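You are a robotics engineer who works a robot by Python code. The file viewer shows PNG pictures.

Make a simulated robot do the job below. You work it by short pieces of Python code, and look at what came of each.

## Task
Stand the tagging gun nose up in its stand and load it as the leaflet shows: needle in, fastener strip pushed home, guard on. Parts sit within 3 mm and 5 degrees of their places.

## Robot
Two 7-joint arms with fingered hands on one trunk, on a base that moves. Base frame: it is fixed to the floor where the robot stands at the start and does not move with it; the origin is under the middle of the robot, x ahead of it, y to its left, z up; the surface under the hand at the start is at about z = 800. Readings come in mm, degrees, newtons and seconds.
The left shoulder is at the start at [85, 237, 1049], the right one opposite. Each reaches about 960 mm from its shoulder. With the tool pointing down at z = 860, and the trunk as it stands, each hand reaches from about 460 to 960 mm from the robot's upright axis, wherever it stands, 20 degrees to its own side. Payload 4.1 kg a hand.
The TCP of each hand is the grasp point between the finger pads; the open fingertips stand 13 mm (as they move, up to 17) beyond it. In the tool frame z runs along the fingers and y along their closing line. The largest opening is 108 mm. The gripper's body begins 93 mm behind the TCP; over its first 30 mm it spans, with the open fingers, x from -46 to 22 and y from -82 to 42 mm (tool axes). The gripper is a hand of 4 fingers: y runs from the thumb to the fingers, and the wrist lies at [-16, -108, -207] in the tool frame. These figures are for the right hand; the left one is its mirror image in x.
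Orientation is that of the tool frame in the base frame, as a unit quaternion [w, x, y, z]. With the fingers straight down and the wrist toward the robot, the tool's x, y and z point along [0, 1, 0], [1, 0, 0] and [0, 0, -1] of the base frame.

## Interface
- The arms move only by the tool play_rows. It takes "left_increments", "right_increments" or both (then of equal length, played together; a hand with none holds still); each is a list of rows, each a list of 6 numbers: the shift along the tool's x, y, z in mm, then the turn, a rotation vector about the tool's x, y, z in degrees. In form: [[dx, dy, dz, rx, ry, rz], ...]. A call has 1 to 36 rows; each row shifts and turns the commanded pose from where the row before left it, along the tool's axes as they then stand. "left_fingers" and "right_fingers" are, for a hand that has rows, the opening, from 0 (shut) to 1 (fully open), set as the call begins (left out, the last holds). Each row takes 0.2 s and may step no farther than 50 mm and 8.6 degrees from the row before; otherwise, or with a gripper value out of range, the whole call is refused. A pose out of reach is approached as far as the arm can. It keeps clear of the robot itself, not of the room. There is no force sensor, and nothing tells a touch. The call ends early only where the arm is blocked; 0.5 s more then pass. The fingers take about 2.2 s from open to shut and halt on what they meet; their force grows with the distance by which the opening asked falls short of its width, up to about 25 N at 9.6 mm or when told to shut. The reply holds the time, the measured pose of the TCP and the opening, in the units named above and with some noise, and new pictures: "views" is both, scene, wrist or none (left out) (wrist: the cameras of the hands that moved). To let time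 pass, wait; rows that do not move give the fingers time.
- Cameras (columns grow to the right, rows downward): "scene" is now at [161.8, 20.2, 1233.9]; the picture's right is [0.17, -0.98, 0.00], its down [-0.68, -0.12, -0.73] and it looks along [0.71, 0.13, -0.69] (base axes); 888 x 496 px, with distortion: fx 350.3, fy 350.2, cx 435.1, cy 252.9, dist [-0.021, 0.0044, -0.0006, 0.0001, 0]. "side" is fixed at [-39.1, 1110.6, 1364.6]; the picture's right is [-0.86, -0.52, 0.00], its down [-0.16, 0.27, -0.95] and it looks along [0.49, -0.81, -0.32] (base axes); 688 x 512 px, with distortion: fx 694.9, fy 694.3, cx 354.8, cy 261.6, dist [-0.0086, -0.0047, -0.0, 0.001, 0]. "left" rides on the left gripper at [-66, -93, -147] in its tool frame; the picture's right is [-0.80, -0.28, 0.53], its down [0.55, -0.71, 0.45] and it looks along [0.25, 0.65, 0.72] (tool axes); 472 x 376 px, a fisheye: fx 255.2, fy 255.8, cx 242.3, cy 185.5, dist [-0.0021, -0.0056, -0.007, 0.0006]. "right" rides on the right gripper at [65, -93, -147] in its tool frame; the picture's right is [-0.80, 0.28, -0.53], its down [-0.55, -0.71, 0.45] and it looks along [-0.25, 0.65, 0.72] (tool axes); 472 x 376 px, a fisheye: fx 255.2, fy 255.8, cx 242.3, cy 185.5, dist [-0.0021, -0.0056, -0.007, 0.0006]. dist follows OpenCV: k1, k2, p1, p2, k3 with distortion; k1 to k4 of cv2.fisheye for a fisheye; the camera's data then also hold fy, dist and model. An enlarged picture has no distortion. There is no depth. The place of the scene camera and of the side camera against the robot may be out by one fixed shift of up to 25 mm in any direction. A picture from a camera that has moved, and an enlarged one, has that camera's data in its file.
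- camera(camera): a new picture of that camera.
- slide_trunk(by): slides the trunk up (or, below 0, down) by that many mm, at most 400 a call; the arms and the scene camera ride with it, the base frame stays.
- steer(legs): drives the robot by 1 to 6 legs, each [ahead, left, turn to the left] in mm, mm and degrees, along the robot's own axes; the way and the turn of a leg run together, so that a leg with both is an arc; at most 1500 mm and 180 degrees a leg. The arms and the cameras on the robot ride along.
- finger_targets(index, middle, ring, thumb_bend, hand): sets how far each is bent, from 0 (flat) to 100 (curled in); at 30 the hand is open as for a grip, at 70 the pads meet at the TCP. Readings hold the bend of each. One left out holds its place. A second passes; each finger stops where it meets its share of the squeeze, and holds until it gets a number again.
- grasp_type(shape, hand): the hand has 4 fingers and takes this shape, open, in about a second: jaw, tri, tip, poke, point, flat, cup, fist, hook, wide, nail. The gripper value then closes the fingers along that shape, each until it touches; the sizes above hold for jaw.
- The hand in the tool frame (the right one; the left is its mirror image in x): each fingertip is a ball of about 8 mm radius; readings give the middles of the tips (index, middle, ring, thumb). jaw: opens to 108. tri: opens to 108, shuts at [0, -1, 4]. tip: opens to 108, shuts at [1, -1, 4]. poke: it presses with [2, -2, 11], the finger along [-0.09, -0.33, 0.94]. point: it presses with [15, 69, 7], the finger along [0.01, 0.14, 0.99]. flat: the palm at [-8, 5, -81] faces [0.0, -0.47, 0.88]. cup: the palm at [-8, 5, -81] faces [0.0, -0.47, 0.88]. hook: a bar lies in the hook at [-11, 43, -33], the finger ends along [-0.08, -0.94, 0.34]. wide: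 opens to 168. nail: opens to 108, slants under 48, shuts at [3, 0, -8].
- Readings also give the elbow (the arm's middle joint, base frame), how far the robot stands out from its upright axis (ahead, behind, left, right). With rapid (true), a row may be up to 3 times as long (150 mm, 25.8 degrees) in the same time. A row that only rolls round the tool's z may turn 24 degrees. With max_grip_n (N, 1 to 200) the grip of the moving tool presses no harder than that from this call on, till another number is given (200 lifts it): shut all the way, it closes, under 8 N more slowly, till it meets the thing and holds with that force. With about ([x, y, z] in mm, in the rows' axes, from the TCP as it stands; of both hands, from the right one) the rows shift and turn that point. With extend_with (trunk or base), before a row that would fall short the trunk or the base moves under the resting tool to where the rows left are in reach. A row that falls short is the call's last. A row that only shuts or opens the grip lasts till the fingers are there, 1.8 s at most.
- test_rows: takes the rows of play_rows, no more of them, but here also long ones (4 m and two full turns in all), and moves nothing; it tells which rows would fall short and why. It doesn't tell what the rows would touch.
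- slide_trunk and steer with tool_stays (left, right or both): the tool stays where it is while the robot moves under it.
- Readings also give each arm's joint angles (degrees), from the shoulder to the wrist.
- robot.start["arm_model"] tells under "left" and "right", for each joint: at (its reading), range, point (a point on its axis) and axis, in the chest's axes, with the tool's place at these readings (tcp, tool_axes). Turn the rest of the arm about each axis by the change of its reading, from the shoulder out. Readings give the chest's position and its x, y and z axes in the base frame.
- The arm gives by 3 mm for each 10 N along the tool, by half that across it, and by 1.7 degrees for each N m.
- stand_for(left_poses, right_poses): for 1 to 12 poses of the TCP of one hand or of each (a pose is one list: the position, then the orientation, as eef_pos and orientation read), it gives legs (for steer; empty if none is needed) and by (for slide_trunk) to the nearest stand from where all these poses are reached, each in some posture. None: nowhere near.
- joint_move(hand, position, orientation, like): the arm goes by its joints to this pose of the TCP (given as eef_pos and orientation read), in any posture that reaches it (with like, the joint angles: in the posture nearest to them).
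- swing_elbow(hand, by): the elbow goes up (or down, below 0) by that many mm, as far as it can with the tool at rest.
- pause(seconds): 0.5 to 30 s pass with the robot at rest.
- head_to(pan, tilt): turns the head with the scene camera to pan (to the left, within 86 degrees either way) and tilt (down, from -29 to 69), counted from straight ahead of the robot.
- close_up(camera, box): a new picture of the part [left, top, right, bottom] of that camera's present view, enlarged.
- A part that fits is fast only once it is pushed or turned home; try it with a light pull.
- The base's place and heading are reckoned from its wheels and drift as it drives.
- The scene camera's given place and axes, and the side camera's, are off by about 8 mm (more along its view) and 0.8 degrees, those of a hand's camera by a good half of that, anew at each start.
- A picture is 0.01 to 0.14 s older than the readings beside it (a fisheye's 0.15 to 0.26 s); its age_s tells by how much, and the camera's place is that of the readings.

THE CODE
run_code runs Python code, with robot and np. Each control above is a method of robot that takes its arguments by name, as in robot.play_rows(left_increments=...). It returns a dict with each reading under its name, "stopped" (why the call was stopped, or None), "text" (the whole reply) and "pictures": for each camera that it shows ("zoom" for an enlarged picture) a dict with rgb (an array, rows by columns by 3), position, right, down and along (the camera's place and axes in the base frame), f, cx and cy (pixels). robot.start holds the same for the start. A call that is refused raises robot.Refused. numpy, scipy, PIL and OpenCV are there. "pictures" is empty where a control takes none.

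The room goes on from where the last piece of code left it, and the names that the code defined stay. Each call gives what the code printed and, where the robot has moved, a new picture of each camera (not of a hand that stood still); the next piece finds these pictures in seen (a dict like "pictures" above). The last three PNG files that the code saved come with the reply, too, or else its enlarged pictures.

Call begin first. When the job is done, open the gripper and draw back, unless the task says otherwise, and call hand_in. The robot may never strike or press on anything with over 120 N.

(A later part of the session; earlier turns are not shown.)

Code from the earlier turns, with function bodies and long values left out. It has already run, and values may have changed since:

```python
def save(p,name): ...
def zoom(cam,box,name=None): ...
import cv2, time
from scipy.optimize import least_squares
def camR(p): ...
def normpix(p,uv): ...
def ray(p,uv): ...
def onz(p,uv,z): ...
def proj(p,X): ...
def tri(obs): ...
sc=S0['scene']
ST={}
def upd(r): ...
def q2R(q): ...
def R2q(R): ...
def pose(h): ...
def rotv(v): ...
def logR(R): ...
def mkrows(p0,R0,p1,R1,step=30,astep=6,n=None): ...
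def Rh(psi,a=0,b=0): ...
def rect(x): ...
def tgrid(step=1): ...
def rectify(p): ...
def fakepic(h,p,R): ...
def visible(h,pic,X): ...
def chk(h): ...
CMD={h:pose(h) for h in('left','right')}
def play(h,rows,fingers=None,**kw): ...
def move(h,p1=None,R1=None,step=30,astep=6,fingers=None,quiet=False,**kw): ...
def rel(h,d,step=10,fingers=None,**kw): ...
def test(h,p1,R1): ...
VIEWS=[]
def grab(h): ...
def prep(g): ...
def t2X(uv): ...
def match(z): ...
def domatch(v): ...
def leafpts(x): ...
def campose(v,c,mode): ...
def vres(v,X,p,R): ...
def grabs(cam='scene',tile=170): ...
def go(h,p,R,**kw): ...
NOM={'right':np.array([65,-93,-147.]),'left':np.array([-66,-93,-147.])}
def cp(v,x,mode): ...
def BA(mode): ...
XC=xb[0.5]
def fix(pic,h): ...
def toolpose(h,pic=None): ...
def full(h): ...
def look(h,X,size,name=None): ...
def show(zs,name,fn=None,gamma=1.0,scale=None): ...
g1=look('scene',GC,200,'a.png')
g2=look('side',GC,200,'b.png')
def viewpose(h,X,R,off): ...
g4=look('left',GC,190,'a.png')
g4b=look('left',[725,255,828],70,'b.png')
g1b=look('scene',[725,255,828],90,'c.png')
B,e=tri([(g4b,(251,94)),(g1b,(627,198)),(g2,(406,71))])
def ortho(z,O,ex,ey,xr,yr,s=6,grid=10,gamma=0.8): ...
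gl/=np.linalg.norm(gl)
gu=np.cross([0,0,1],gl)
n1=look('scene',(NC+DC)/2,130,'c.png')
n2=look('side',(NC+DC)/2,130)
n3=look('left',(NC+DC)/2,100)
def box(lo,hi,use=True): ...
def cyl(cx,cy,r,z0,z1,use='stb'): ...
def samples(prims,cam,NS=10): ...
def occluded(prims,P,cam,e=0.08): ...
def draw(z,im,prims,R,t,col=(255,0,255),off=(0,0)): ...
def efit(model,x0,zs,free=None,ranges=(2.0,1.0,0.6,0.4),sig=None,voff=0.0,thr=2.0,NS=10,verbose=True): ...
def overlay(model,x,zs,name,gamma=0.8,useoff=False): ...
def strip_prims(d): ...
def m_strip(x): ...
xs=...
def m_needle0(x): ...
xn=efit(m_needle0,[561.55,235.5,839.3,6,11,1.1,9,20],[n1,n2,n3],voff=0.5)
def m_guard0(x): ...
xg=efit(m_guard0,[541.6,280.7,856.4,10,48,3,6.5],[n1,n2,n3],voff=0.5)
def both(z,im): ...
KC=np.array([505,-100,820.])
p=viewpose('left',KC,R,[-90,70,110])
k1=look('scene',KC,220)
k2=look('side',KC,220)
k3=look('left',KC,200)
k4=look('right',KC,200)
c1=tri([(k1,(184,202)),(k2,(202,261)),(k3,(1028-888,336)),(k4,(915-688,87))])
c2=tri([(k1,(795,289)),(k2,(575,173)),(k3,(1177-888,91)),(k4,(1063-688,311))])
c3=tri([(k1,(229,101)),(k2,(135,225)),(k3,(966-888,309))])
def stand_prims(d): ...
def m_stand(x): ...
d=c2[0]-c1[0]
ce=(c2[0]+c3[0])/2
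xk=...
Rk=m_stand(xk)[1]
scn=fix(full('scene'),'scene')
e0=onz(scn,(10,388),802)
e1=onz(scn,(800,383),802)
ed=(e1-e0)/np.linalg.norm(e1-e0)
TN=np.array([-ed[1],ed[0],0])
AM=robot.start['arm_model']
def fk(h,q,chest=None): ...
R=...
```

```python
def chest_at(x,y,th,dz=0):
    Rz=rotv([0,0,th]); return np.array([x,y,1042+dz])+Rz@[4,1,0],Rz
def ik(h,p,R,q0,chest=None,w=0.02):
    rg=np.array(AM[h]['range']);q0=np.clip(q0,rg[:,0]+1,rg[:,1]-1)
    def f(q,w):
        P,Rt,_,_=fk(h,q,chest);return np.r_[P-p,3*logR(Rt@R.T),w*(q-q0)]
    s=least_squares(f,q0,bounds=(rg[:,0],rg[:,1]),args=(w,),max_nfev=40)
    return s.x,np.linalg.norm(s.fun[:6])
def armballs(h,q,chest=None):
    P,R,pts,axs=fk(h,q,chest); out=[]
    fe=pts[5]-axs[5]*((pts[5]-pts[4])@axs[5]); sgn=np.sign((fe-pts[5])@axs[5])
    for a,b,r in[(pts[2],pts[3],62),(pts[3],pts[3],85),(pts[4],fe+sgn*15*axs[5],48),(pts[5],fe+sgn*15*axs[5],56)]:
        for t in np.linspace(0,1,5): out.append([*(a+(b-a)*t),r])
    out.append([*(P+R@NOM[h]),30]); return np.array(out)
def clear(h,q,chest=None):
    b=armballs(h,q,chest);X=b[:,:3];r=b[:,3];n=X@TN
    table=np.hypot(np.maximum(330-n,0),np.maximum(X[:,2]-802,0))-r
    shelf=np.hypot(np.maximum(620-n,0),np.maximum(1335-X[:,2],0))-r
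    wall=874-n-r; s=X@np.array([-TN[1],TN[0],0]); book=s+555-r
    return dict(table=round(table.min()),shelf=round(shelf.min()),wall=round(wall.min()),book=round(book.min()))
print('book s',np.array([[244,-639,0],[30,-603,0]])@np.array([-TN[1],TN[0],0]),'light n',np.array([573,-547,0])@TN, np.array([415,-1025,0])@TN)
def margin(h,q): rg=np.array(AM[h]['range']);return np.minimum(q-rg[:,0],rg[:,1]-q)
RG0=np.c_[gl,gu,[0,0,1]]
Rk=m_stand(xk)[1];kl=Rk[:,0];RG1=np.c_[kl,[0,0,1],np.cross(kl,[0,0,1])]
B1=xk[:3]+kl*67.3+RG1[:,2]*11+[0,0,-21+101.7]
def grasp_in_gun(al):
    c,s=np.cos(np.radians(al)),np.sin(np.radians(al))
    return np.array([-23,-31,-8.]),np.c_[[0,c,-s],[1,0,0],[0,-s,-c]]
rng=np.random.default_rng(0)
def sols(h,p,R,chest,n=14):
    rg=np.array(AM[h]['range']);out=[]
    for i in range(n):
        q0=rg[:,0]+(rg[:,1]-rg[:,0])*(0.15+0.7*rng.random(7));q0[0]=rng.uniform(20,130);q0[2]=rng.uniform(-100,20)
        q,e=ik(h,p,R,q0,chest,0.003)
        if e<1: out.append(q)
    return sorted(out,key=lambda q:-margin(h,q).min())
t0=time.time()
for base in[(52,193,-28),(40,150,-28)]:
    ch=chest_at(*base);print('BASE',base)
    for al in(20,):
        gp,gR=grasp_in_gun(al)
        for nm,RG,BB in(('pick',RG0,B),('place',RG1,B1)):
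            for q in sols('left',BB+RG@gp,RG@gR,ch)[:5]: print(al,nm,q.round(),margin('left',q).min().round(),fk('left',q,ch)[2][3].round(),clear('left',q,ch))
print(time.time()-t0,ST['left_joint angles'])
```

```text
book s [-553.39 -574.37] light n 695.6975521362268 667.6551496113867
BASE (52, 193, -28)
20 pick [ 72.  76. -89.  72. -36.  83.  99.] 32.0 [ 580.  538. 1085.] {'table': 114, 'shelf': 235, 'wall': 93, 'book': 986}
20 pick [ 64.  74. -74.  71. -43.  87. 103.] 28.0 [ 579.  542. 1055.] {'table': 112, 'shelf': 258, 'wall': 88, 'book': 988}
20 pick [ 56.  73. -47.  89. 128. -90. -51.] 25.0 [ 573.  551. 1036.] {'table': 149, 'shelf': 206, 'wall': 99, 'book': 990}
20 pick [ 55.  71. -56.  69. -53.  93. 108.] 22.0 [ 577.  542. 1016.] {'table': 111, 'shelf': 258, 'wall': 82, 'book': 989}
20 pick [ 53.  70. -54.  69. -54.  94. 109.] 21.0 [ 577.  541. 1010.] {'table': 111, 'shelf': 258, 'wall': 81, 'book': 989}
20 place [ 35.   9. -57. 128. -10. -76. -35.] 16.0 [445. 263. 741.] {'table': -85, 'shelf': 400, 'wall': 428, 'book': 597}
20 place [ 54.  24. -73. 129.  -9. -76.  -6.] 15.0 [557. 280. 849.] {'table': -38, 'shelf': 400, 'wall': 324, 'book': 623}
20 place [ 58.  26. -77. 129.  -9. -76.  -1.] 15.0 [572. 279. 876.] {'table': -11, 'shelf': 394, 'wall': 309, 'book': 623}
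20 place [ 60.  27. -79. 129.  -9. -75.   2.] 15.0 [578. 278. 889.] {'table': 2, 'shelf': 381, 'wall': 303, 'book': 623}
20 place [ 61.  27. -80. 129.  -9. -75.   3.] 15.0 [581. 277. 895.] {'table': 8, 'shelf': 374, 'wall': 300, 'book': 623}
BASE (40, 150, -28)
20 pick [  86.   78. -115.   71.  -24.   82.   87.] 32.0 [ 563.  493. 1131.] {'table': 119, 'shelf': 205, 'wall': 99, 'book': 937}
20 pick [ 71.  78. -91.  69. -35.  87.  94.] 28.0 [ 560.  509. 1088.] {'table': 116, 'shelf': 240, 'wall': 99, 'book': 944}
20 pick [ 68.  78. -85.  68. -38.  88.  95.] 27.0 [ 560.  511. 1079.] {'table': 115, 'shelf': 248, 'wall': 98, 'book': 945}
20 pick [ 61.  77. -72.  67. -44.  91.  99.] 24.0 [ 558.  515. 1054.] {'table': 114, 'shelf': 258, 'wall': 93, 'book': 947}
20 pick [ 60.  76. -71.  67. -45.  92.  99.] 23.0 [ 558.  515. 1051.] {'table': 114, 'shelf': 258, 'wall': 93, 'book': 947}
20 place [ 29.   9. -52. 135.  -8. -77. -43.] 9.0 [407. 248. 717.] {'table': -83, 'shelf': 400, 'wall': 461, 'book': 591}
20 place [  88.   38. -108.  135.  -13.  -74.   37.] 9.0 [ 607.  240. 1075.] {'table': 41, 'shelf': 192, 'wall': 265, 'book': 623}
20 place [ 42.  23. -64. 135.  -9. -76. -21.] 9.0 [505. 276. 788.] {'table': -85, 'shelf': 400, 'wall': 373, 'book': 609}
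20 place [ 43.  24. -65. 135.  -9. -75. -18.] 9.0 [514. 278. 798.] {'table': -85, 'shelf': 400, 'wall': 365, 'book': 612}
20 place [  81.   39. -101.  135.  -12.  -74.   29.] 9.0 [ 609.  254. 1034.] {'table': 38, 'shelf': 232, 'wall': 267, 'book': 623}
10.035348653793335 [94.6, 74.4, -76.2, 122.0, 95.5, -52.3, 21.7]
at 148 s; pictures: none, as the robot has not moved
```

```python
def ik_elbow(h,p,R,q0,chest,ez):
    rg=np.array(AM[h]['range']);q0=np.clip(q0,rg[:,0]+1,rg[:,1]-1)
    def f(q):
        P,Rt,pts,_=fk(h,q,chest);return np.r_[P-p,3*logR(Rt@R.T),0.1*(pts[3][2]-ez)]
    s=least_squares(f,q0,bounds=(rg[:,0],rg[:,1]),max_nfev=40);return s.x,np.linalg.norm(s.fun[:6])
for base in[(26,97,-15,0),(52,193,-15,0),(52,193,-15,100),(52,193,-5,100),(52,193,-28,100),(78,290,-20,100)]:
    ch=chest_at(*base);print('BASE',base)
    gp,gR=grasp_in_gun(25)
    for nm,h,p,R,q0,ez in[('pick','left',B+RG0@gp,RG0@gR,[64,74,-74,71,-43,87,103],1100),('pick2','left',B+RG0@gp,RG0@gR,[56,73,-47,89,128,-90,-51],1100),('place','left',B1+RG1@gp,RG1@gR,[81,39,-101,135,-12,-74,29],1050),
        ('strip pick','right',[635,112,836],Rh(-24.5),[92,54,-55,91,-108,90,-125],1200),('strip ins','right',[455,-200,903],Rh(-27.3),[92,54,-55,91,-108,90,-125],1200),('ndl pl','left',[491,-146,945],Rh(-70),ST['left_joint angles'],1170),('ndl pk','left',[561,235,835],Rh(-50),ST['left_joint angles'],1150)]:
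        q,e=ik_elbow(h,np.array(p),R,np.array(q0,float),ch,ez);print('  ',nm,round(e,1),q.round(),margin(h,q).min().round(),fk(h,q,ch)[2][3].round(),clear(h,q,ch))
```

```text
BASE (26, 97, -15, 0)
   pick 0.0 [  88.   54. -122.   46.  -17.   97.   80.] 18.0 [ 538.  417. 1100.] {'table': 117, 'shelf': 230, 'wall': 83, 'book': 894}
   pick2 0.0 [ 85.  56. -89.  59. 145. -97. -74.] 18.0 [ 535.  426. 1100.] {'table': 155, 'shelf': 208, 'wall': 83, 'book': 899}
   place 0.0 [ 84.  36. -99. 133.  -7. -60.  28.] 11.0 [ 559.  300. 1050.] {'table': 55, 'shelf': 241, 'wall': 328, 'book': 621}
   strip pick 0.0 [ 115.   11. -102.   77.  -98.   69.  -77.] 34.0 [ 414. -127. 1200.] {'table': 151, 'shelf': 146, 'wall': 279, 'book': 390}
   strip ins 0.0 [ 101.   69.  -84.  131. -110.   83.  -82.] 13.0 [ 235. -462. 1200.] {'table': 218, 'shelf': 192, 'wall': 371, 'book': 85}
   ndl pl 0.0 [100.  40. -80. 123.  70. -57.  59.] 21.0 [ 544.  296. 1170.] {'table': 252, 'shelf': 153, 'wall': 341, 'book': 550}
   ndl pk 1.5 [ 101.   95. -123.  144.   46.  -31.   55.] 0.0 [ 367.  609. 1181.] {'table': 144, 'shelf': 309, 'wall': 415, 'book': 898}
BASE (52, 193, -15, 0)
   pick 0.0 [  88.   51. -113.   55.  -21.   89.   92.] 26.0 [ 571.  490. 1100.] {'table': 110, 'shelf': 221, 'wall': 83, 'book': 988}
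   pick2 0.0 [ 86.  53. -86.  68. 144. -89. -64.] 20.0 [ 569.  498. 1100.] {'table': 155, 'shelf': 207, 'wall': 83, 'book': 977}
   place 0.0 [ 89.  21. -97. 121.  -1. -63.  29.] 23.0 [ 571.  292. 1050.] {'table': 55, 'shelf': 235, 'wall': 314, 'book': 621}
   strip pick 0.0 [ 110.   26.  -99.   93. -107.   72.  -75.] 43.0 [ 432. -134. 1200.] {'table': 151, 'shelf': 131, 'wall': 279, 'book': 453}
   strip ins 0.0 [ 101.   88.  -91.  132. -110.   72.  -97.] 12.0 [ 145. -409. 1200.] {'table': 218, 'shelf': 195, 'wall': 376, 'book': 113}
   ndl pl 0.0 [104.  26. -80. 110.  71. -58.  61.] 34.0 [ 556.  293. 1170.] {'table': 252, 'shelf': 144, 'wall': 328, 'book': 550}
   ndl pk 3.1 [ 112.   76. -135.  144.   24.  -33.   89.] 0.0 [ 472.  614. 1224.] {'table': 134, 'shelf': 258, 'wall': 414, 'book': 899}
BASE (52, 193, -15, 100)
   pick 0.0 [ 72.  46. -93.  46. -38.  90.  93.] 25.0 [ 570.  485. 1100.] {'table': 109, 'shelf': 221, 'wall': 83, 'book': 990}
   pick2 0.0 [ 69.  47. -69.  65. 127. -90. -63.] 25.0 [ 567.  497. 1100.] {'table': 155, 'shelf': 212, 'wall': 83, 'book': 977}
   place 0.0 [  75.   17. -101.  112.  -13.  -60.   27.] 32.0 [ 556.  301. 1050.] {'table': 55, 'shelf': 242, 'wall': 330, 'book': 621}
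   strip pick 0.0 [  96.   21.  -95.   91. -121.   76.  -72.] 39.0 [ 453. -141. 1200.] {'table': 151, 'shelf': 114, 'wall': 279, 'book': 452}
   strip ins 0.0 [  70.   82.  -70.  133. -126.   76.  -93.] 11.0 [ 169. -428. 1200.] {'table': 218, 'shelf': 194, 'wall': 374, 'book': 100}
   ndl pl 0.0 [ 90.  21. -82. 110.  55. -60.  63.] 34.0 [ 570.  289. 1170.] {'table': 251, 'shelf': 135, 'wall': 314, 'book': 550}
   ndl pk 0.0 [ 66.  74. -97. 141.  23. -48.  73.] 3.0 [ 488.  651. 1150.] {'table': 138, 'shelf': 283, 'wall': 417, 'book': 897}
BASE (52, 193, -5, 100)
   pick 0.0 [  81.   25. -120.   27.  -15.   95.   82.] 20.0 [ 542.  431. 1100.] {'table': 116, 'shelf': 229, 'wall': 83, 'book': 979}
   pick2 0.0 [ 77.  28. -72.  45. 126. -96. -70.] 19.0 [ 541.  447. 1100.] {'table': 155, 'shelf': 212, 'wall': 83, 'book': 973}
   place 0.0 [  77.    8. -100.  105.  -12.  -53.   26.] 31.0 [ 519.  323. 1050.] {'table': 54, 'shelf': 265, 'wall': 372, 'book': 621}
   strip pick 0.0 [  92.   33.  -95.  100. -123.   80.  -67.] 35.0 [ 492. -149. 1200.] {'table': 151, 'shelf': 87, 'wall': 276, 'book': 454}
   strip ins 0.0 [  43.   95.  -46.  139. -125.   76.  -93.] 5.0 [ 168. -428. 1200.] {'table': 218, 'shelf': 194, 'wall': 374, 'book': 101}
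   ndl pl 0.0 [ 94.  10. -81. 102.  59. -57.  56.] 33.0 [ 529.  299. 1170.] {'table': 254, 'shelf': 165, 'wall': 355, 'book': 550}
   ndl pk 0.0 [  74.   61. -100.  135.   28.  -46.   70.] 9.0 [ 470.  650. 1150.] {'table': 138, 'shelf': 298, 'wall': 417, 'book': 897}
BASE (52, 193, -28, 100)
   pick 0.0 [ 58.  66. -78.  61. -44.  86.  98.] 29.0 [ 589.  513. 1100.] {'table': 107, 'shelf': 214, 'wall': 83, 'book': 982}
   pick2 0.0 [ 55.  67. -58.  80. 127. -87. -59.] 28.0 [ 585.  523. 1100.] {'table': 155, 'shelf': 211, 'wall': 83, 'book': 980}
   place 0.0 [  71.   29. -101.  121.  -16.  -69.   29.] 23.0 [ 599.  266. 1050.] {'table': 55, 'shelf': 221, 'wall': 280, 'book': 621}
   strip pick 0.0 [ 101.    6.  -95.   78. -117.   69.  -80.] 29.0 [ 401. -121. 1200.] {'table': 151, 'shelf': 158, 'wall': 279, 'book': 448}
   strip ins 0.0 [  81.   64.  -79.  123. -125.   74.  -96.] 21.0 [ 152. -416. 1200.] {'table': 218, 'shelf': 195, 'wall': 375, 'book': 108}
   ndl pl 0.0 [ 86.  37. -82. 121.  51. -65.  71.] 23.0 [ 617.  270. 1170.] {'table': 248, 'shelf': 105, 'wall': 264, 'book': 550}
   ndl pk 3.1 [  80.   91. -127.  144.   -1.  -39.   95.] 0.0 [ 522.  611. 1226.] {'table': 133, 'shelf': 211, 'wall': 415, 'book': 899}
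BASE (78, 290, -20, 100)
   pick 0.0 [ 71.  47. -90.  56. -39.  81. 103.] 34.0 [ 617.  547. 1100.] {'table': 104, 'shelf': 203, 'wall': 77, 'book': 1031}
   pick2 0.0 [ 69.  49. -69.  75. 127. -81. -53.] 34.0 [ 615.  558. 1100.] {'table': 155, 'shelf': 206, 'wall': 83, 'book': 985}
   place 0.0 [ 77.   8. -99. 101.  -8. -61.  28.] 31.0 [ 564.  297. 1050.] {'table': 55, 'shelf': 239, 'wall': 322, 'book': 621}
   strip pick 0.0 [  93.   30.  -95.   99. -125.   73.  -77.] 39.0 [ 426. -132. 1200.] {'table': 151, 'shelf': 136, 'wall': 279, 'book': 453}
   strip ins 0.0 [  60.   89.  -64.  125. -122.   63. -111.] 19.0 [  85. -343. 1200.] {'table': 218, 'shelf': 203, 'wall': 384, 'book': 161}
   ndl pl 0.0 [ 93.  13. -82.  98.  57. -61.  64.] 36.0 [ 577.  286. 1170.] {'table': 250, 'shelf': 130, 'wall': 307, 'book': 550}
   ndl pk 0.0 [  74.   63. -105.  142.   18.  -59.   89.] 2.0 [ 593.  638. 1150.] {'table': 136, 'shelf': 197, 'wall': 382, 'book': 897}
at 148 s; pictures: none, as the robot has not moved
```

```python
go('left',[560,200,980],Rh(-40),fingers=1)
r=upd(robot.steer(legs=[[48,194,0],[0,0,-18]])); print(r['text'])
```

```text
left at [559.7 199.1 979.4] err [-0.3 -0.9 -0.6] ang [ 0.26 -0.01 -0.1 ] w 70.1 elbow [272.1, 552.6, 1183.5]
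t: 152.0
left_eef_pos: [642.6, 206.4, 979.0]
left_orientation: [-0.003, 0.963, 0.271, 0.002]
left_grip_width: 106.1
left_shape: jaw
left_bend: [31.0, 30.0, 30.0, 30.0]
left_fingertips: [[-8.2, 58.8, 5.1], [10.4, 62.1, 4.1], [28.2, 62.6, 0.7], [7.0, -60.7, 2.8]]
left_joint angles: [94.8, 83.7, -77.9, 132.0, 88.9, -53.2, 34.5]
left_elbow: [478.7, 629.6, 1182.9]
right_eef_pos: [508.4, -105.5, 1020.3]
right_orientation: [-0.003, 0.813, 0.582, 0.001]
right_grip_width: 107.6
right_shape: jaw
right_bend: [30.0, 30.0, 30.0, 30.0]
right_fingertips: [[8.0, 60.8, 4.7], [-10.0, 61.8, 3.7], [-28.1, 61.8, -0.2], [-7.4, -61.4, 2.4]]
right_joint angles: [137.9, 67.2, -116.9, 116.4, -86.4, 57.6, -106.4]
right_elbow: [171.4, -303.2, 1338.9]
trunk travel left (down, up): [-549.0, 391.0]
robot x, y, heading: [49.6, 195.8, -18.4]
stands out: [641.0, 289.0, 625.0, 515.0]
chest position: [52.2, 193.1, 1041.4]
chest axes: [[0.949, -0.3154, -0.0035], [0.3154, 0.949, -0.0011], [0.0036, -0.0001, 1.0]]
head pan, tilt: [-15.1, 44.9]
at 152 s; pictures: scene, right, left, side
```

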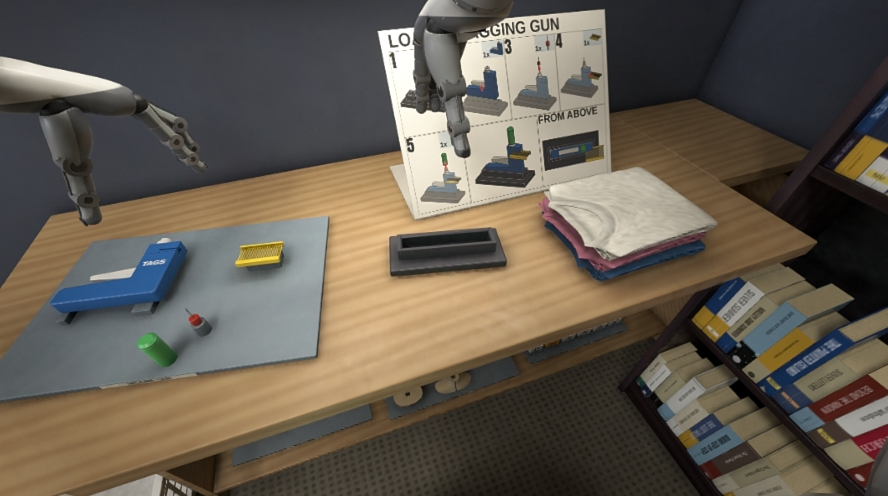

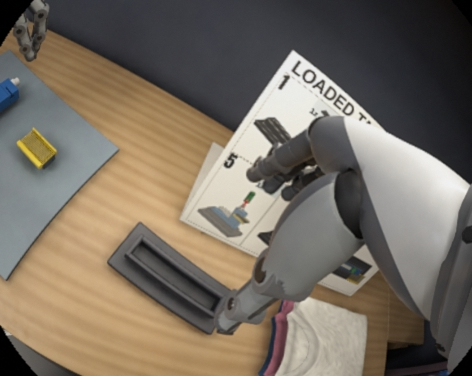

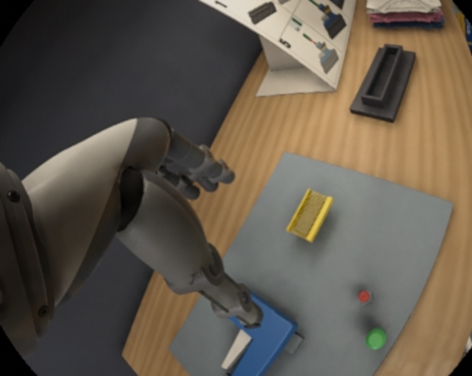

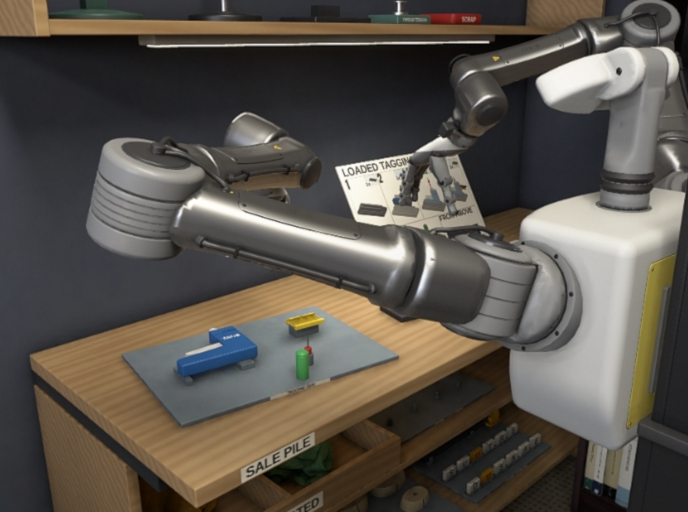

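```python
N0=len(VIEWS)
for h in NOM: CMD[h]=pose(h)
grabs(); grab('right'); domatch(VIEWS[-1])
go('left',[600,120,1000],Rh(-55,-10)); grab('left'); domatch(VIEWS[-1])
go('right',[520,-60,1000],Rh(-50,-15)); grab('right'); domatch(VIEWS[-1])
upd(robot.head_to(pan=-30,tilt=30)); upd(robot.pause(seconds=0.5)); grabs()
XL=leafpts(XC); NV=VIEWS[N0:]
def f(y):
    x=XC.copy();x[35:38]=y[3:6];X=XL@rotv([0,0,y[2]]).T+[y[0],y[1],0];out=[]
    for k,v in enumerate(NV):
        p,R=cp(v,x,0.5);d=y[6+6*k:12+6*k];out+=[vres(v,X,p+d[:3],rotv(d[3:])@R)/0.4,d/[.5,.5,.5,.06,.06,.06]]
    return np.concatenate(out)
s=least_squares(f,np.r_[0,0,0,XC[35:38],np.zeros(6*len(NV))]);print(s.x[:6],'old shift',XC[35:38],'rotated',rotv([0,0,-18.1])@XC[35:38]);print(s.x[6:].reshape(-1,6))
Y=s.x.copy(); save(np.zeros((8,8),np.uint8),'a.png')
```

```text
scene 127; 23 3 camoff [  64.82  -91.38 -146.03] world [ 1.47 -0.69 -0.98] read-cmd [ 0.2 -0.2 -0.1] chest [52.1, 192.6, 1041.4]
right 27; left at [ 599.9  118.1 1001.8] err [-0.1 -1.9  1.8] ang [-0.1  -0.01 -0.06] w 106.1 elbow [511.3, 591.4, 1177.4]
24 4 camoff [ -65.72  -94.25 -146.22] world [-0.4   1.06 -0.99] read-cmd [-0.1 -2.   1.9] chest [51.9, 192.1, 1040.8]
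left 115; right at [520.4 -60.2 999.7] err [ 0.4 -0.2 -0.3] ang [-0.01 -0.41  0.02] w 107.6 elbow [257.6, -158.7, 1386.6]
25 4 camoff [  66.09  -92.17 -147.32] world [1.29 0.15 0.53] read-cmd [ 0.7  0.3 -0.3] chest [51.9, 193.9, 1041.7]
right 70; scene 147; [  0.77   0.7   -0.1   -6.64  -1.26 -15.88] old shift [ -7.03  -1.23 -15.96] rotated [ -7.06   1.01 -15.96]
[[-0.08  0.07  0.02  0.02  0.02  0.02]
 [ 0.16 -0.46  0.47 -0.   -0.1  -0.05]
 [-0.43  0.48 -0.65  0.02  0.06  0.02]
 [ 0.27 -0.02  0.18 -0.09 -0.05 -0.02]
 [ 0.08 -0.07 -0.02  0.01  0.01  0.01]]
at 159 s; pictures: scene, right, left, side, a.png
```

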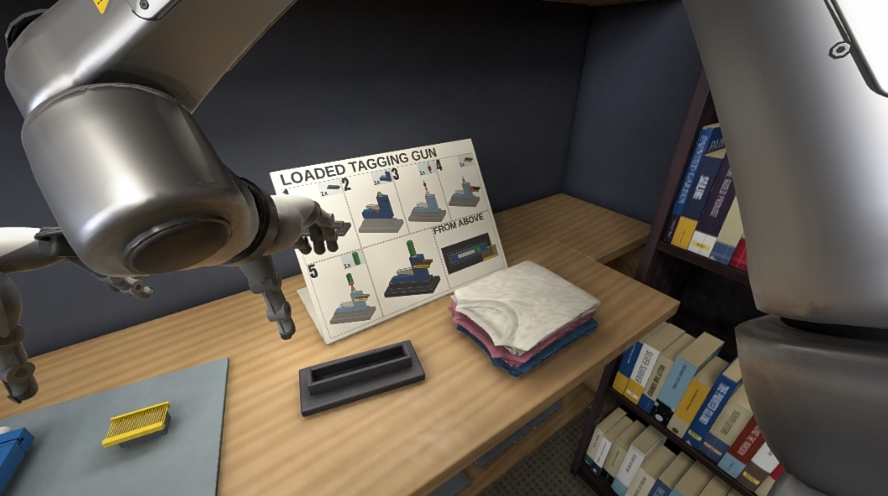

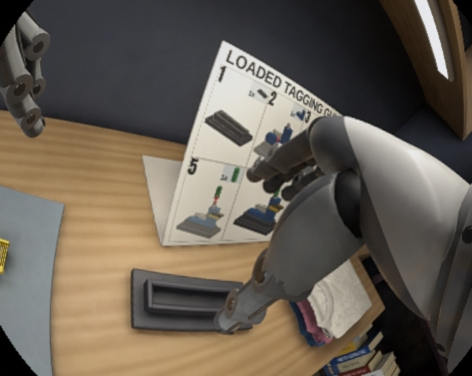

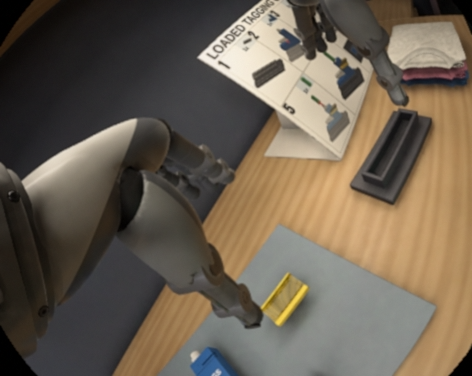

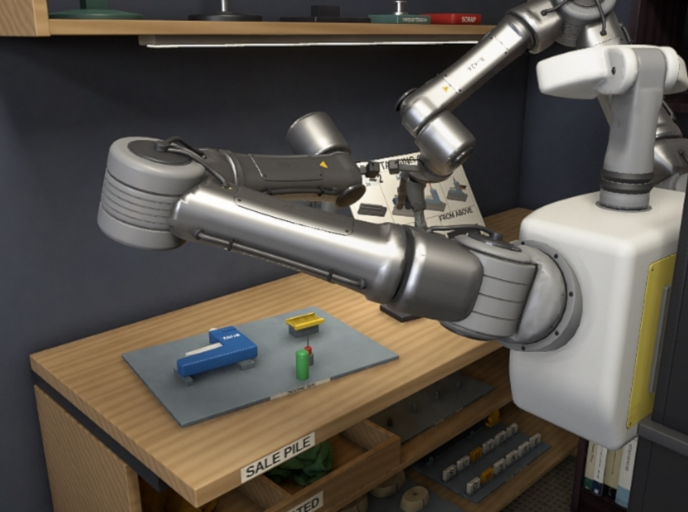

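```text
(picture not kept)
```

```python
RT=rotv([0,0,Y[2]]);tT=np.array([Y[0],Y[1],0]);XC=XC.copy();XC[35:38]=Y[3:6]
_cp0=cp
def cp(v,x,mode):
    p,R=_cp0(v,x,mode)
    return (RT@p+tT,RT@R) if v['h']=='side' else (p,R)
XL=XL@RT.T+tT
B=RT@B+tT;RG0=RT@RG0
for x in(xs,xk): x[:3]=RT@x[:3]+tT;x[5]+=Y[2]
for x in(xn,xg): x[:3]=RT@x[:3]+tT
Rk=m_stand(xk)[1];kl=Rk[:,0];RG1=np.c_[kl,[0,0,1],np.cross(kl,[0,0,1])]
B1=xk[:3]+kl*67.3+RG1[:,2]*11+[0,0,-21+101.7]
def stat(h): print(h,np.round(ST[h+'_joint angles']),'elbow',ST[h+'_elbow'],clear(h,np.array(ST[h+'_joint angles'])))
go('right',[470,-180,990],Rh(-45));stat('right')
go('right',[400,-300,970],Rh(-50));stat('right')
r=upd(robot.slide_trunk(by=80));print(ST['chest position']);stat('right');stat('left')
gp,gR=grasp_in_gun(22)
PL=B1+RG1@gp;RL=RG1@gR;print(PL,RL)
go('left',[560,30,1050],Rh(-85,-15,15));stat('left')
go('left',PL+[-10,50,150],RL);stat('left')
```

```text
right at [ 468.2 -179.9  991.3] err [-1.8  0.1  1.3] ang [-0.07  0.47  0.03] w 107.6 elbow [150.8, -314.3, 1341.9]
right [ 141.   70. -126.  121.  -91.   68.  -84.] elbow [150.8, -314.3, 1341.9] {'table': 307, 'shelf': 132, 'wall': 364, 'book': 207}
right at [ 401.5 -300.7  968.3] err [ 1.5 -0.7 -1.7] ang [ 0.25 -0.03  0.24] w 107.6 elbow [34.8, -396.3, 1248.6]
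right [ 134.   95. -122.  125. -102.   76.  -96.] elbow [34.8, -396.3, 1248.6] {'table': 285, 'shelf': 181, 'wall': 408, 'book': 96}
[51.8, 190.6, 1121.4]
right [ 133.   95. -121.  125. -102.   76.  -96.] elbow [36.9, -394.6, 1325.6] {'table': 364, 'shelf': 156, 'wall': 407, 'book': 94}
left [ 94.  76. -76. 140.  66. -53.  62.] elbow [515.3, 590.3, 1259.4] {'table': 348, 'shelf': 132, 'wall': 373, 'book': 817}
[ 484.41 -153.31  884.47] [[ 0.33 -0.46  0.82]
 [-0.17 -0.89 -0.43]
 [ 0.93  0.   -0.37]]
left at [ 560.    32.3 1050.9] err [0.  2.3 0.9] ang [ 0.05 -0.2   0.28] w 106.1 elbow [557.3, 525.5, 1221.9]
left [ 90.  63. -78. 139.  49. -46.  47.] elbow [557.3, 525.5, 1221.9] {'table': 304, 'shelf': 160, 'wall': 381, 'book': 778}
left at [ 472.6 -104.7 1032.7] err [-1.81 -1.39 -1.77] ang [-0.25 -0.04  0.04] w 106.1 elbow [584.8, 321.8, 1187.4]
left [ 94.  32. -96. 136.   1. -70.  30.] elbow [584.8, 321.8, 1187.4] {'table': 196, 'shelf': 117, 'wall': 308, 'book': 665}
at 168 s; pictures: scene, right, left, side
```

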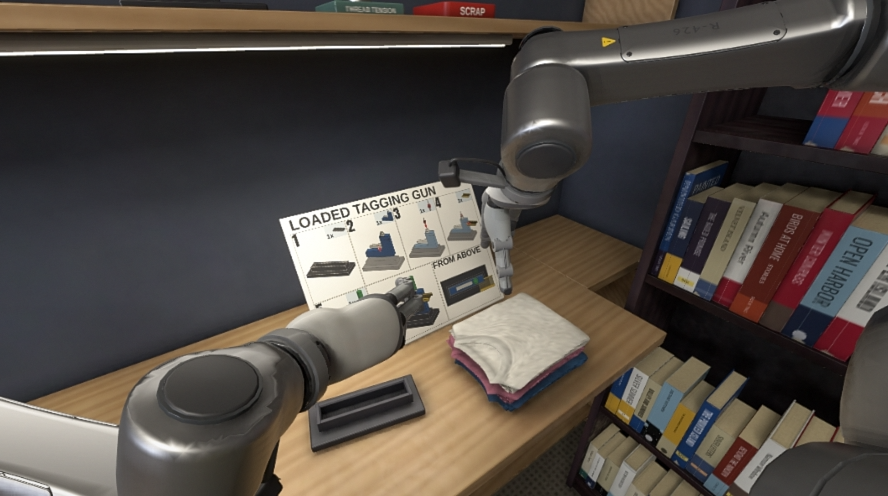

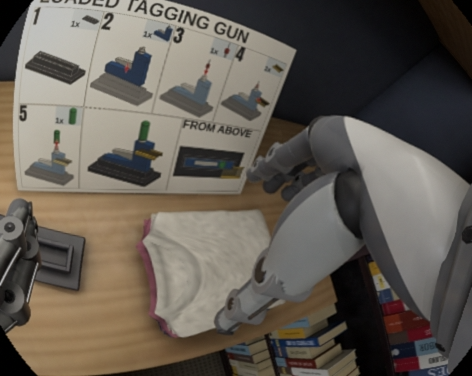

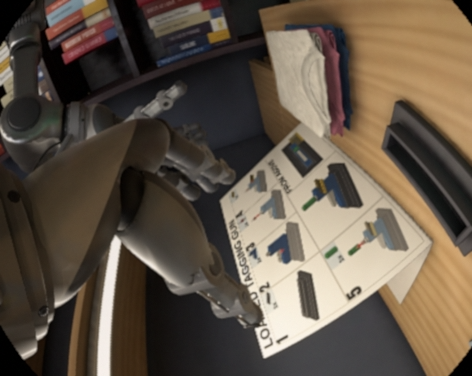

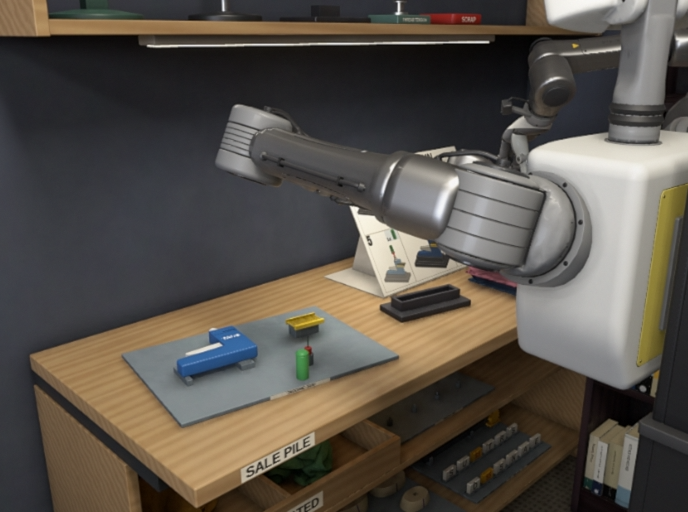

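```python
go('left',PL+[0,0,60],RL);stat('left')
save(robot.camera(camera='scene')['pictures']['scene'],'a.png')
go('left',PL+[-10,50,150],RL);stat('left')
PG=B+RG0@gp;RGp=RG0@gR
go('left',[600,100,1020],Rh(-105,0,10));stat('left')
go('left',PG+[0,0,110],RGp,fingers=0.72);stat('left')
upd(robot.head_to(pan=15,tilt=40))
```

```text
left at [ 482.5 -154.   945.3] err [-1.91 -0.69  0.83] ang [ 0.14 -0.2  -0.38] w 106.1 elbow [577.8, 281.0, 1119.0]
left [  86.   23. -101.  122.   -8.  -66.   31.] elbow [577.8, 281.0, 1119.0] {'table': 108, 'shelf': 172, 'wall': 305, 'book': 621}
left at [ 475.5 -102.2 1035.3] err [1.09 1.11 0.83] ang [-0.09  0.35 -0.05] w 106.1 elbow [587.3, 326.0, 1187.6]
left [ 94.  33. -95. 136.   3. -70.  30.] elbow [587.3, 326.0, 1187.6] {'table': 199, 'shelf': 117, 'wall': 310, 'book': 669}
left at [ 601.6  100.6 1022.4] err [1.6 0.6 2.4] ang [0.03 0.05 0.24] w 106.1 elbow [522.0, 530.6, 1322.0]
left [111.  68. -99. 126. 111. -34. -17.] elbow [522.0, 530.6, 1322.0] {'table': 324, 'shelf': 83, 'wall': 289, 'book': 841}
left at [712.8 265.4 941.1] err [ 0.77  0.29 -0.8 ] ang [-0.2  -0.14 -0.01] w 75.8 elbow [562.8, 516.1, 1209.7]
left [ 89.  61. -88.  75. 146. -86. -63.] elbow [562.8, 516.1, 1209.7] {'table': 272, 'shelf': 95, 'wall': 95, 'book': 977}
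at 177 s; pictures: scene, left, side, a.png
```

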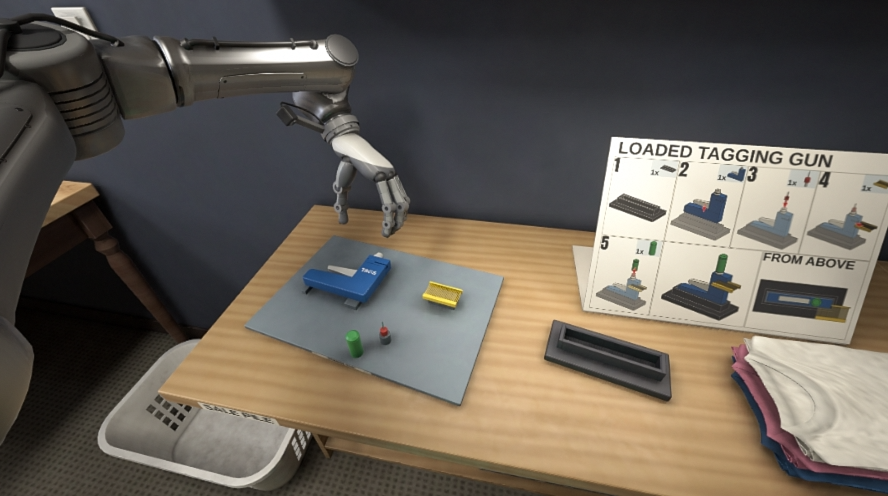

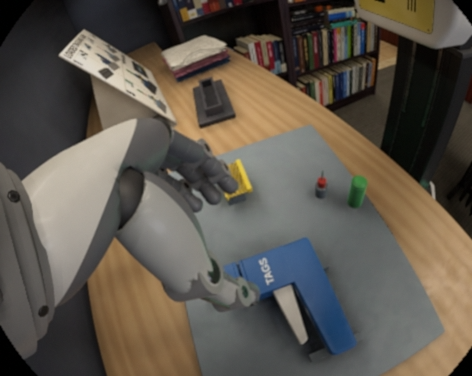

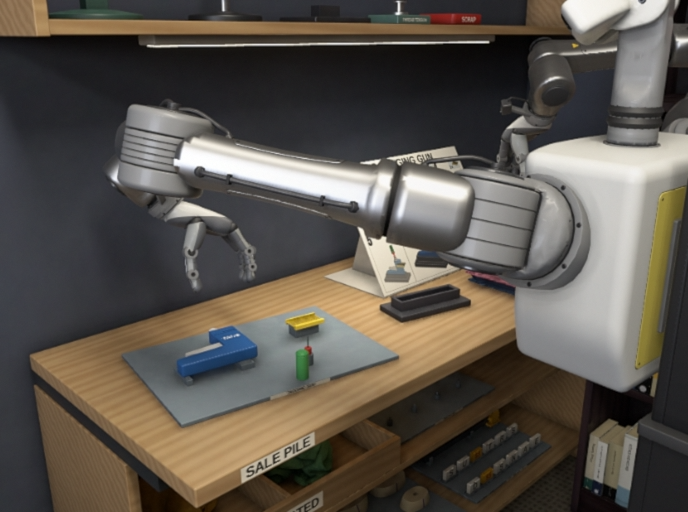

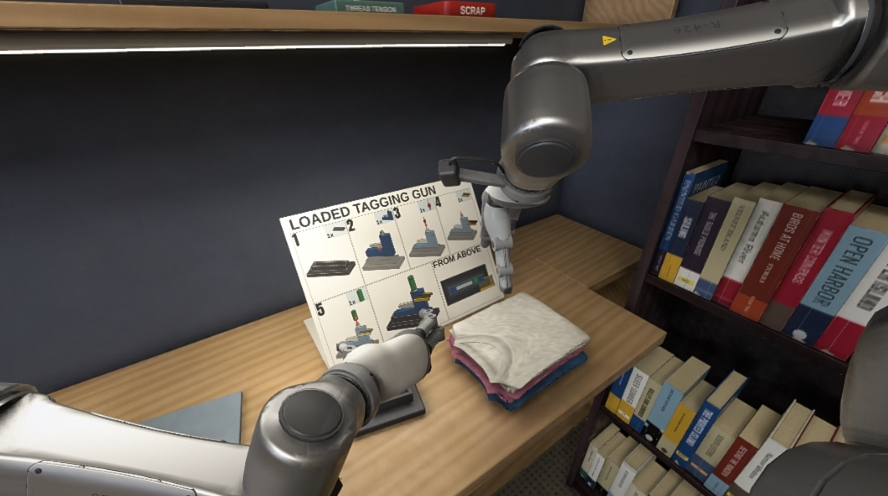

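```python
def gun_prims(d,nose=True):
    HL,Th,GL,GH,nx,r1,h1,r2,h2=d
    pr=[box([-HL,0,-21.3],[0,Th,0]),box([-HL,0,-70],[0,Th,-21.3],False),box([-GL,0,-GH],[0,Th,-76],False),box([-108,4,-64],[-HL,Th-4,-49],False)]
    if nose: pr+=[cyl(nx,Th/2,r1,0,h1,'stb'),cyl(nx,Th/2,r2,h1,h2,'st')]
    return pr
RGc=np.array([[1,0,0],[0,0,1],[0,-1,0]],float) # (l,u,t) -> columns l,-t,u
def mk_gun(R0,dims=None,prims=None):
    def m(x): return (prims or gun_prims)(x[6:] if dims is None else dims),rotv(x[3:6])@R0,x[:3]
    return m
Rold=RT.T@RG0@RGc;Bold=RT.T@(B-tT)
def gp2(d):
    pr=gun_prims(d);pr[1]=box([-d[0],0,-68],[0,d[1],-21.3]);return pr
m=mk_gun(Rold,prims=gp2)
xd=efit(m,[*Bold,0,0,0,46,22,135,101.7,-32,9.5,6,7,16],[g1,g1b,g2,g4,g4b],free=[0,1,2,3,4,5,6,7,10,11,12,13,14],voff=0.5,ranges=(2,2,1,0.6,0.4))
overlay(m,xd,[g1b,g4b],'a.png',useoff=False)
upd(robot.pause(seconds=0.5))
GC=B+RG0@[-60,-45,-10]
zs=[look('scene',GC,220),look('side',GC,220),look('left',GC,170)]
m0=mk_gun(RG0@RGc,xd[6:],gp2);x=efit(m0,[*B,0,0,0],zs,voff=0.5);print(B)
overlay(m0,x,[zs[0],zs[2]],'b.png')
```

```text
fit [729.71 231.71 839.91  -0.01   0.17  -0.51  45.83  21.59 135.   101.7  -32.02  10.53   6.28   8.    15.49] n [125, 137, 118, 145, 144] med 0.069 ('off', [[-0.24, -0.13], [-0.15, -0.07], [-0.71, -0.23], [0.29, 0.23], [0.41, 0.5]])
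fit [731.02 229.09 838.71  -0.06   0.2   -0.68] n [149, 118, 111] med 0.09 ('off', [[-2.27, -0.92], [-1.98, -0.59], [1.0, 0.12]])
[730.75 231.36 839.9 ]
at 178 s; pictures: scene, side, a.png, b.png
```

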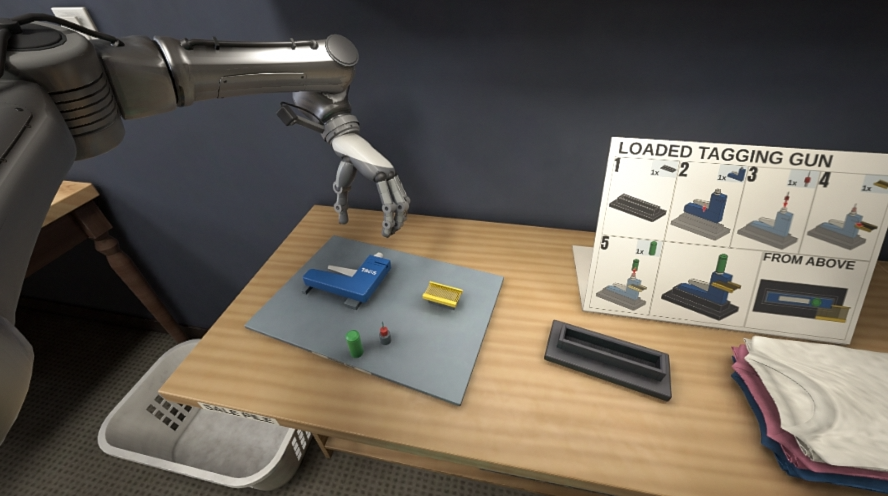

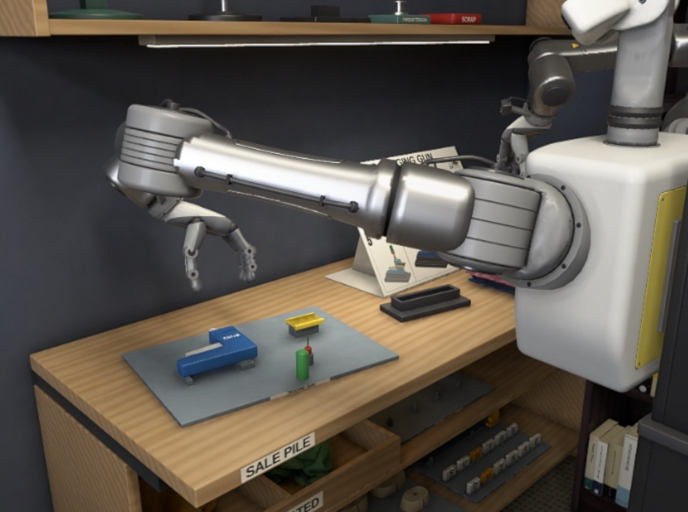

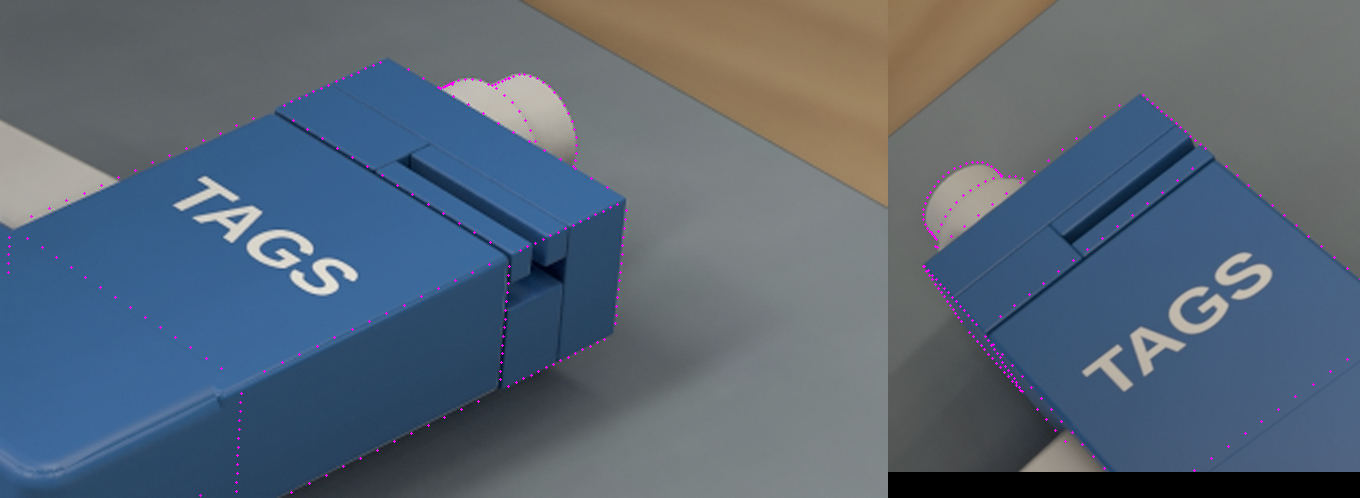

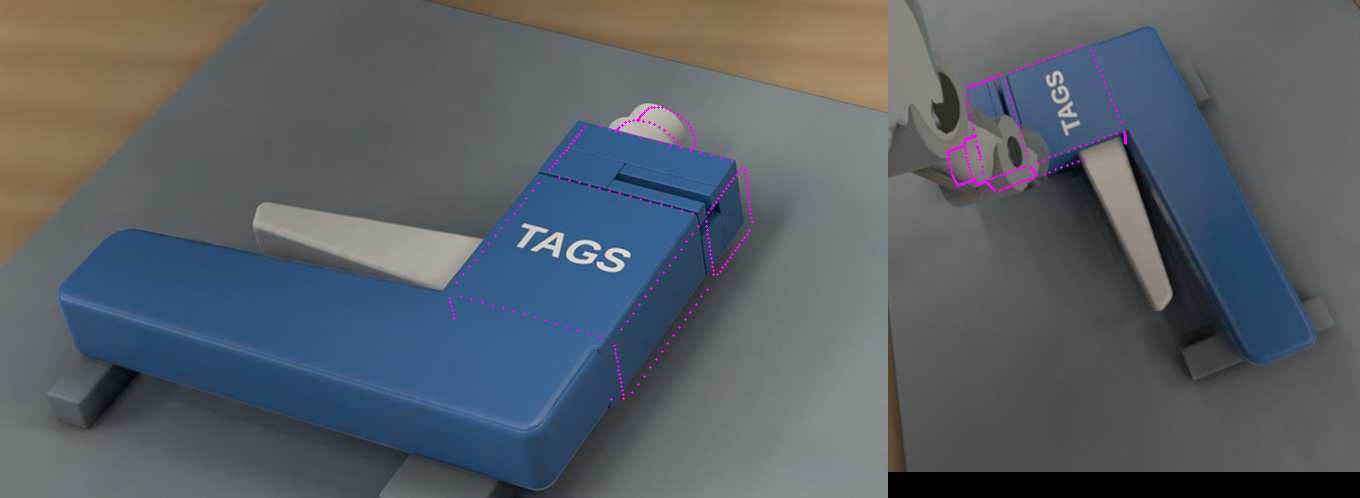

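```python
def tips(h,tp=None):
    p,R=tp or toolpose(h,full(h)); return p+np.array(ST[h+'_fingertips'])@R.T
def drawtips(z,im,T,r=8):
    for X in T:
        d=X-z['position'];d/=np.linalg.norm(d);a=np.cross(d,[0,0,1.]);a/=np.linalg.norm(a);b=np.cross(d,a)
        an=np.linspace(0,2*np.pi,24,endpoint=False)
        for u in proj(z,X+r*(np.cos(an)[:,None]*a+np.sin(an)[:,None]*b)): cv2.circle(im,(int(round(u[0])),int(round(u[1]))),1,(0,255,0),-1)
TT=tips('left');c=TT.mean(0)*0.6+TT[3]*0.4
print(pose('left')[0],toolpose('left',full('left'))[0])
z1=look('scene',c,170);z2=look('left',c,120);z3=look('side',c,170)
show([z1,z2],'a.png',lambda z,im:drawtips(z,im,TT),0.7);show([z3],'b.png',lambda z,im:drawtips(z,im,TT),0.7)
for k,z in enumerate(zs):
    efit(m0,[*B,0,0,-0.5],[z],free=[0,1],ranges=(3,2,1,0.5))
```

```text
[713.8 266.4 940.1] [713.18 265.08 940.44]
fit [731.24 231.24 839.9    0.     0.    -0.5 ] n [146] med 0.075 
fit [731.87 231.06 839.9    0.     0.    -0.5 ] n [119] med 0.103 
fit [730.61 230.41 839.9    0.     0.    -0.5 ] n [107] med 0.235
at 178 s; pictures: a.png, b.png
```

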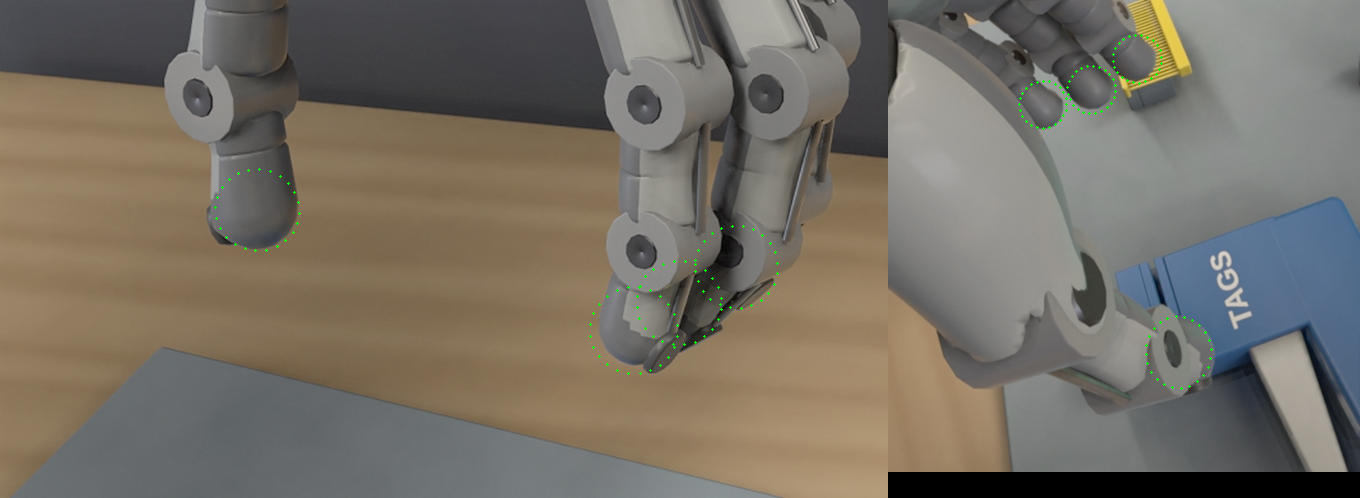

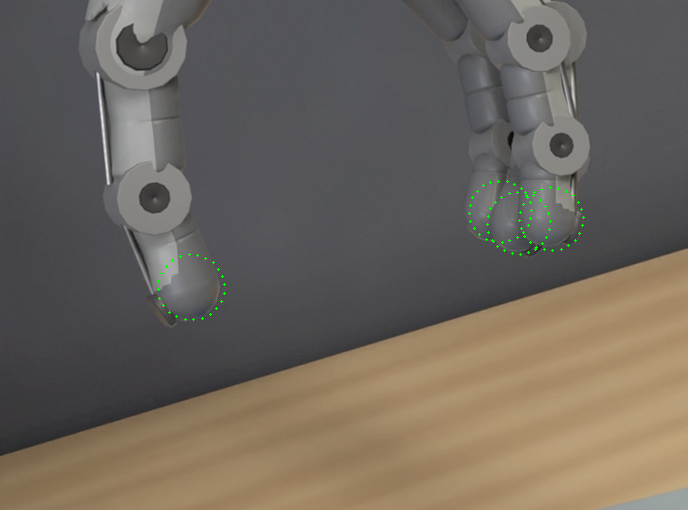

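```python
def settle(h,p,R,tol=0.6,n=3,**kw):
    "closed loop on the averaged reading"
    for i in range(n):
        upd(robot.pause(seconds=0.6)); P,Rr=toolpose(h,full(h)); e=np.array(p)-P; ea=logR(R@Rr.T)
        if np.linalg.norm(e)<tol and np.linalg.norm(ea)<0.3: break
        play(h,[[float(v) for v in np.r_[Rr.T@e,Rr.T@ea]]],**kw)
    else:
        upd(robot.pause(seconds=0.6)); P,Rr=toolpose(h,full(h)); e=np.array(p)-P; ea=logR(R@Rr.T)
    CMD[h]=pose(h); print(h,'settled',P,'left over',e,ea)
RG0b=rotv([0,0,-0.5])@RG0;Bb=np.array([731.0,230.9,839.9])
PG=Bb+RG0b@gp;RGp=RG0b@gR
go('left',PG+[0,0,30],RGp,step=20);settle('left',PG+[0,0,30],RGp);stat('left')
go('left',PG,RGp,step=8);settle('left',PG,RGp);stat('left')
TT=tips('left');print((TT-Bb)@RG0b)
show([look('scene',PG,170),look('left',PG,130)],'a.png',lambda z,im:drawtips(z,im,TT),0.7);show([look('side',PG,170)],'b.png',None,0.7)
```

```text
left at [711.3 263.6 862.6] err [-1.27 -1.22  0.7 ] ang [0.13 0.06 0.06] w 75.8 elbow [568.2, 504.0, 1171.7]
left settled [712.03 265.5  862.11] left over [ 0.54 -0.69 -0.21] [0.27 0.3  0.17]
left [ 82.  58. -88.  73. 143. -81. -68.] elbow [572.7, 506.8, 1167.8] {'table': 194, 'shelf': 156, 'wall': 94, 'book': 975}
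left at [712.6 265.2 834. ] err [0.03 0.38 2.1 ] ang [ 0.24  0.15 -0.07] w 75.8 elbow [574.0, 502.9, 1150.8]
left settled [711.34 265.02 831.78] left over [ 1.24 -0.2   0.12] [ 0.38 -0.17 -0.31]
left [ 79.  56. -87.  72. 142. -80. -69.] elbow [572.4, 501.3, 1149.4] {'table': 162, 'shelf': 181, 'wall': 94, 'book': 976}
[[ 23.1  -41.77  -8.58]
 [ 22.55 -23.76 -14.99]
 [ 25.77  -6.11 -17.78]
 [-68.15 -28.09 -13.13]]
at 189 s; pictures: scene, left, side, a.png, b.png
```

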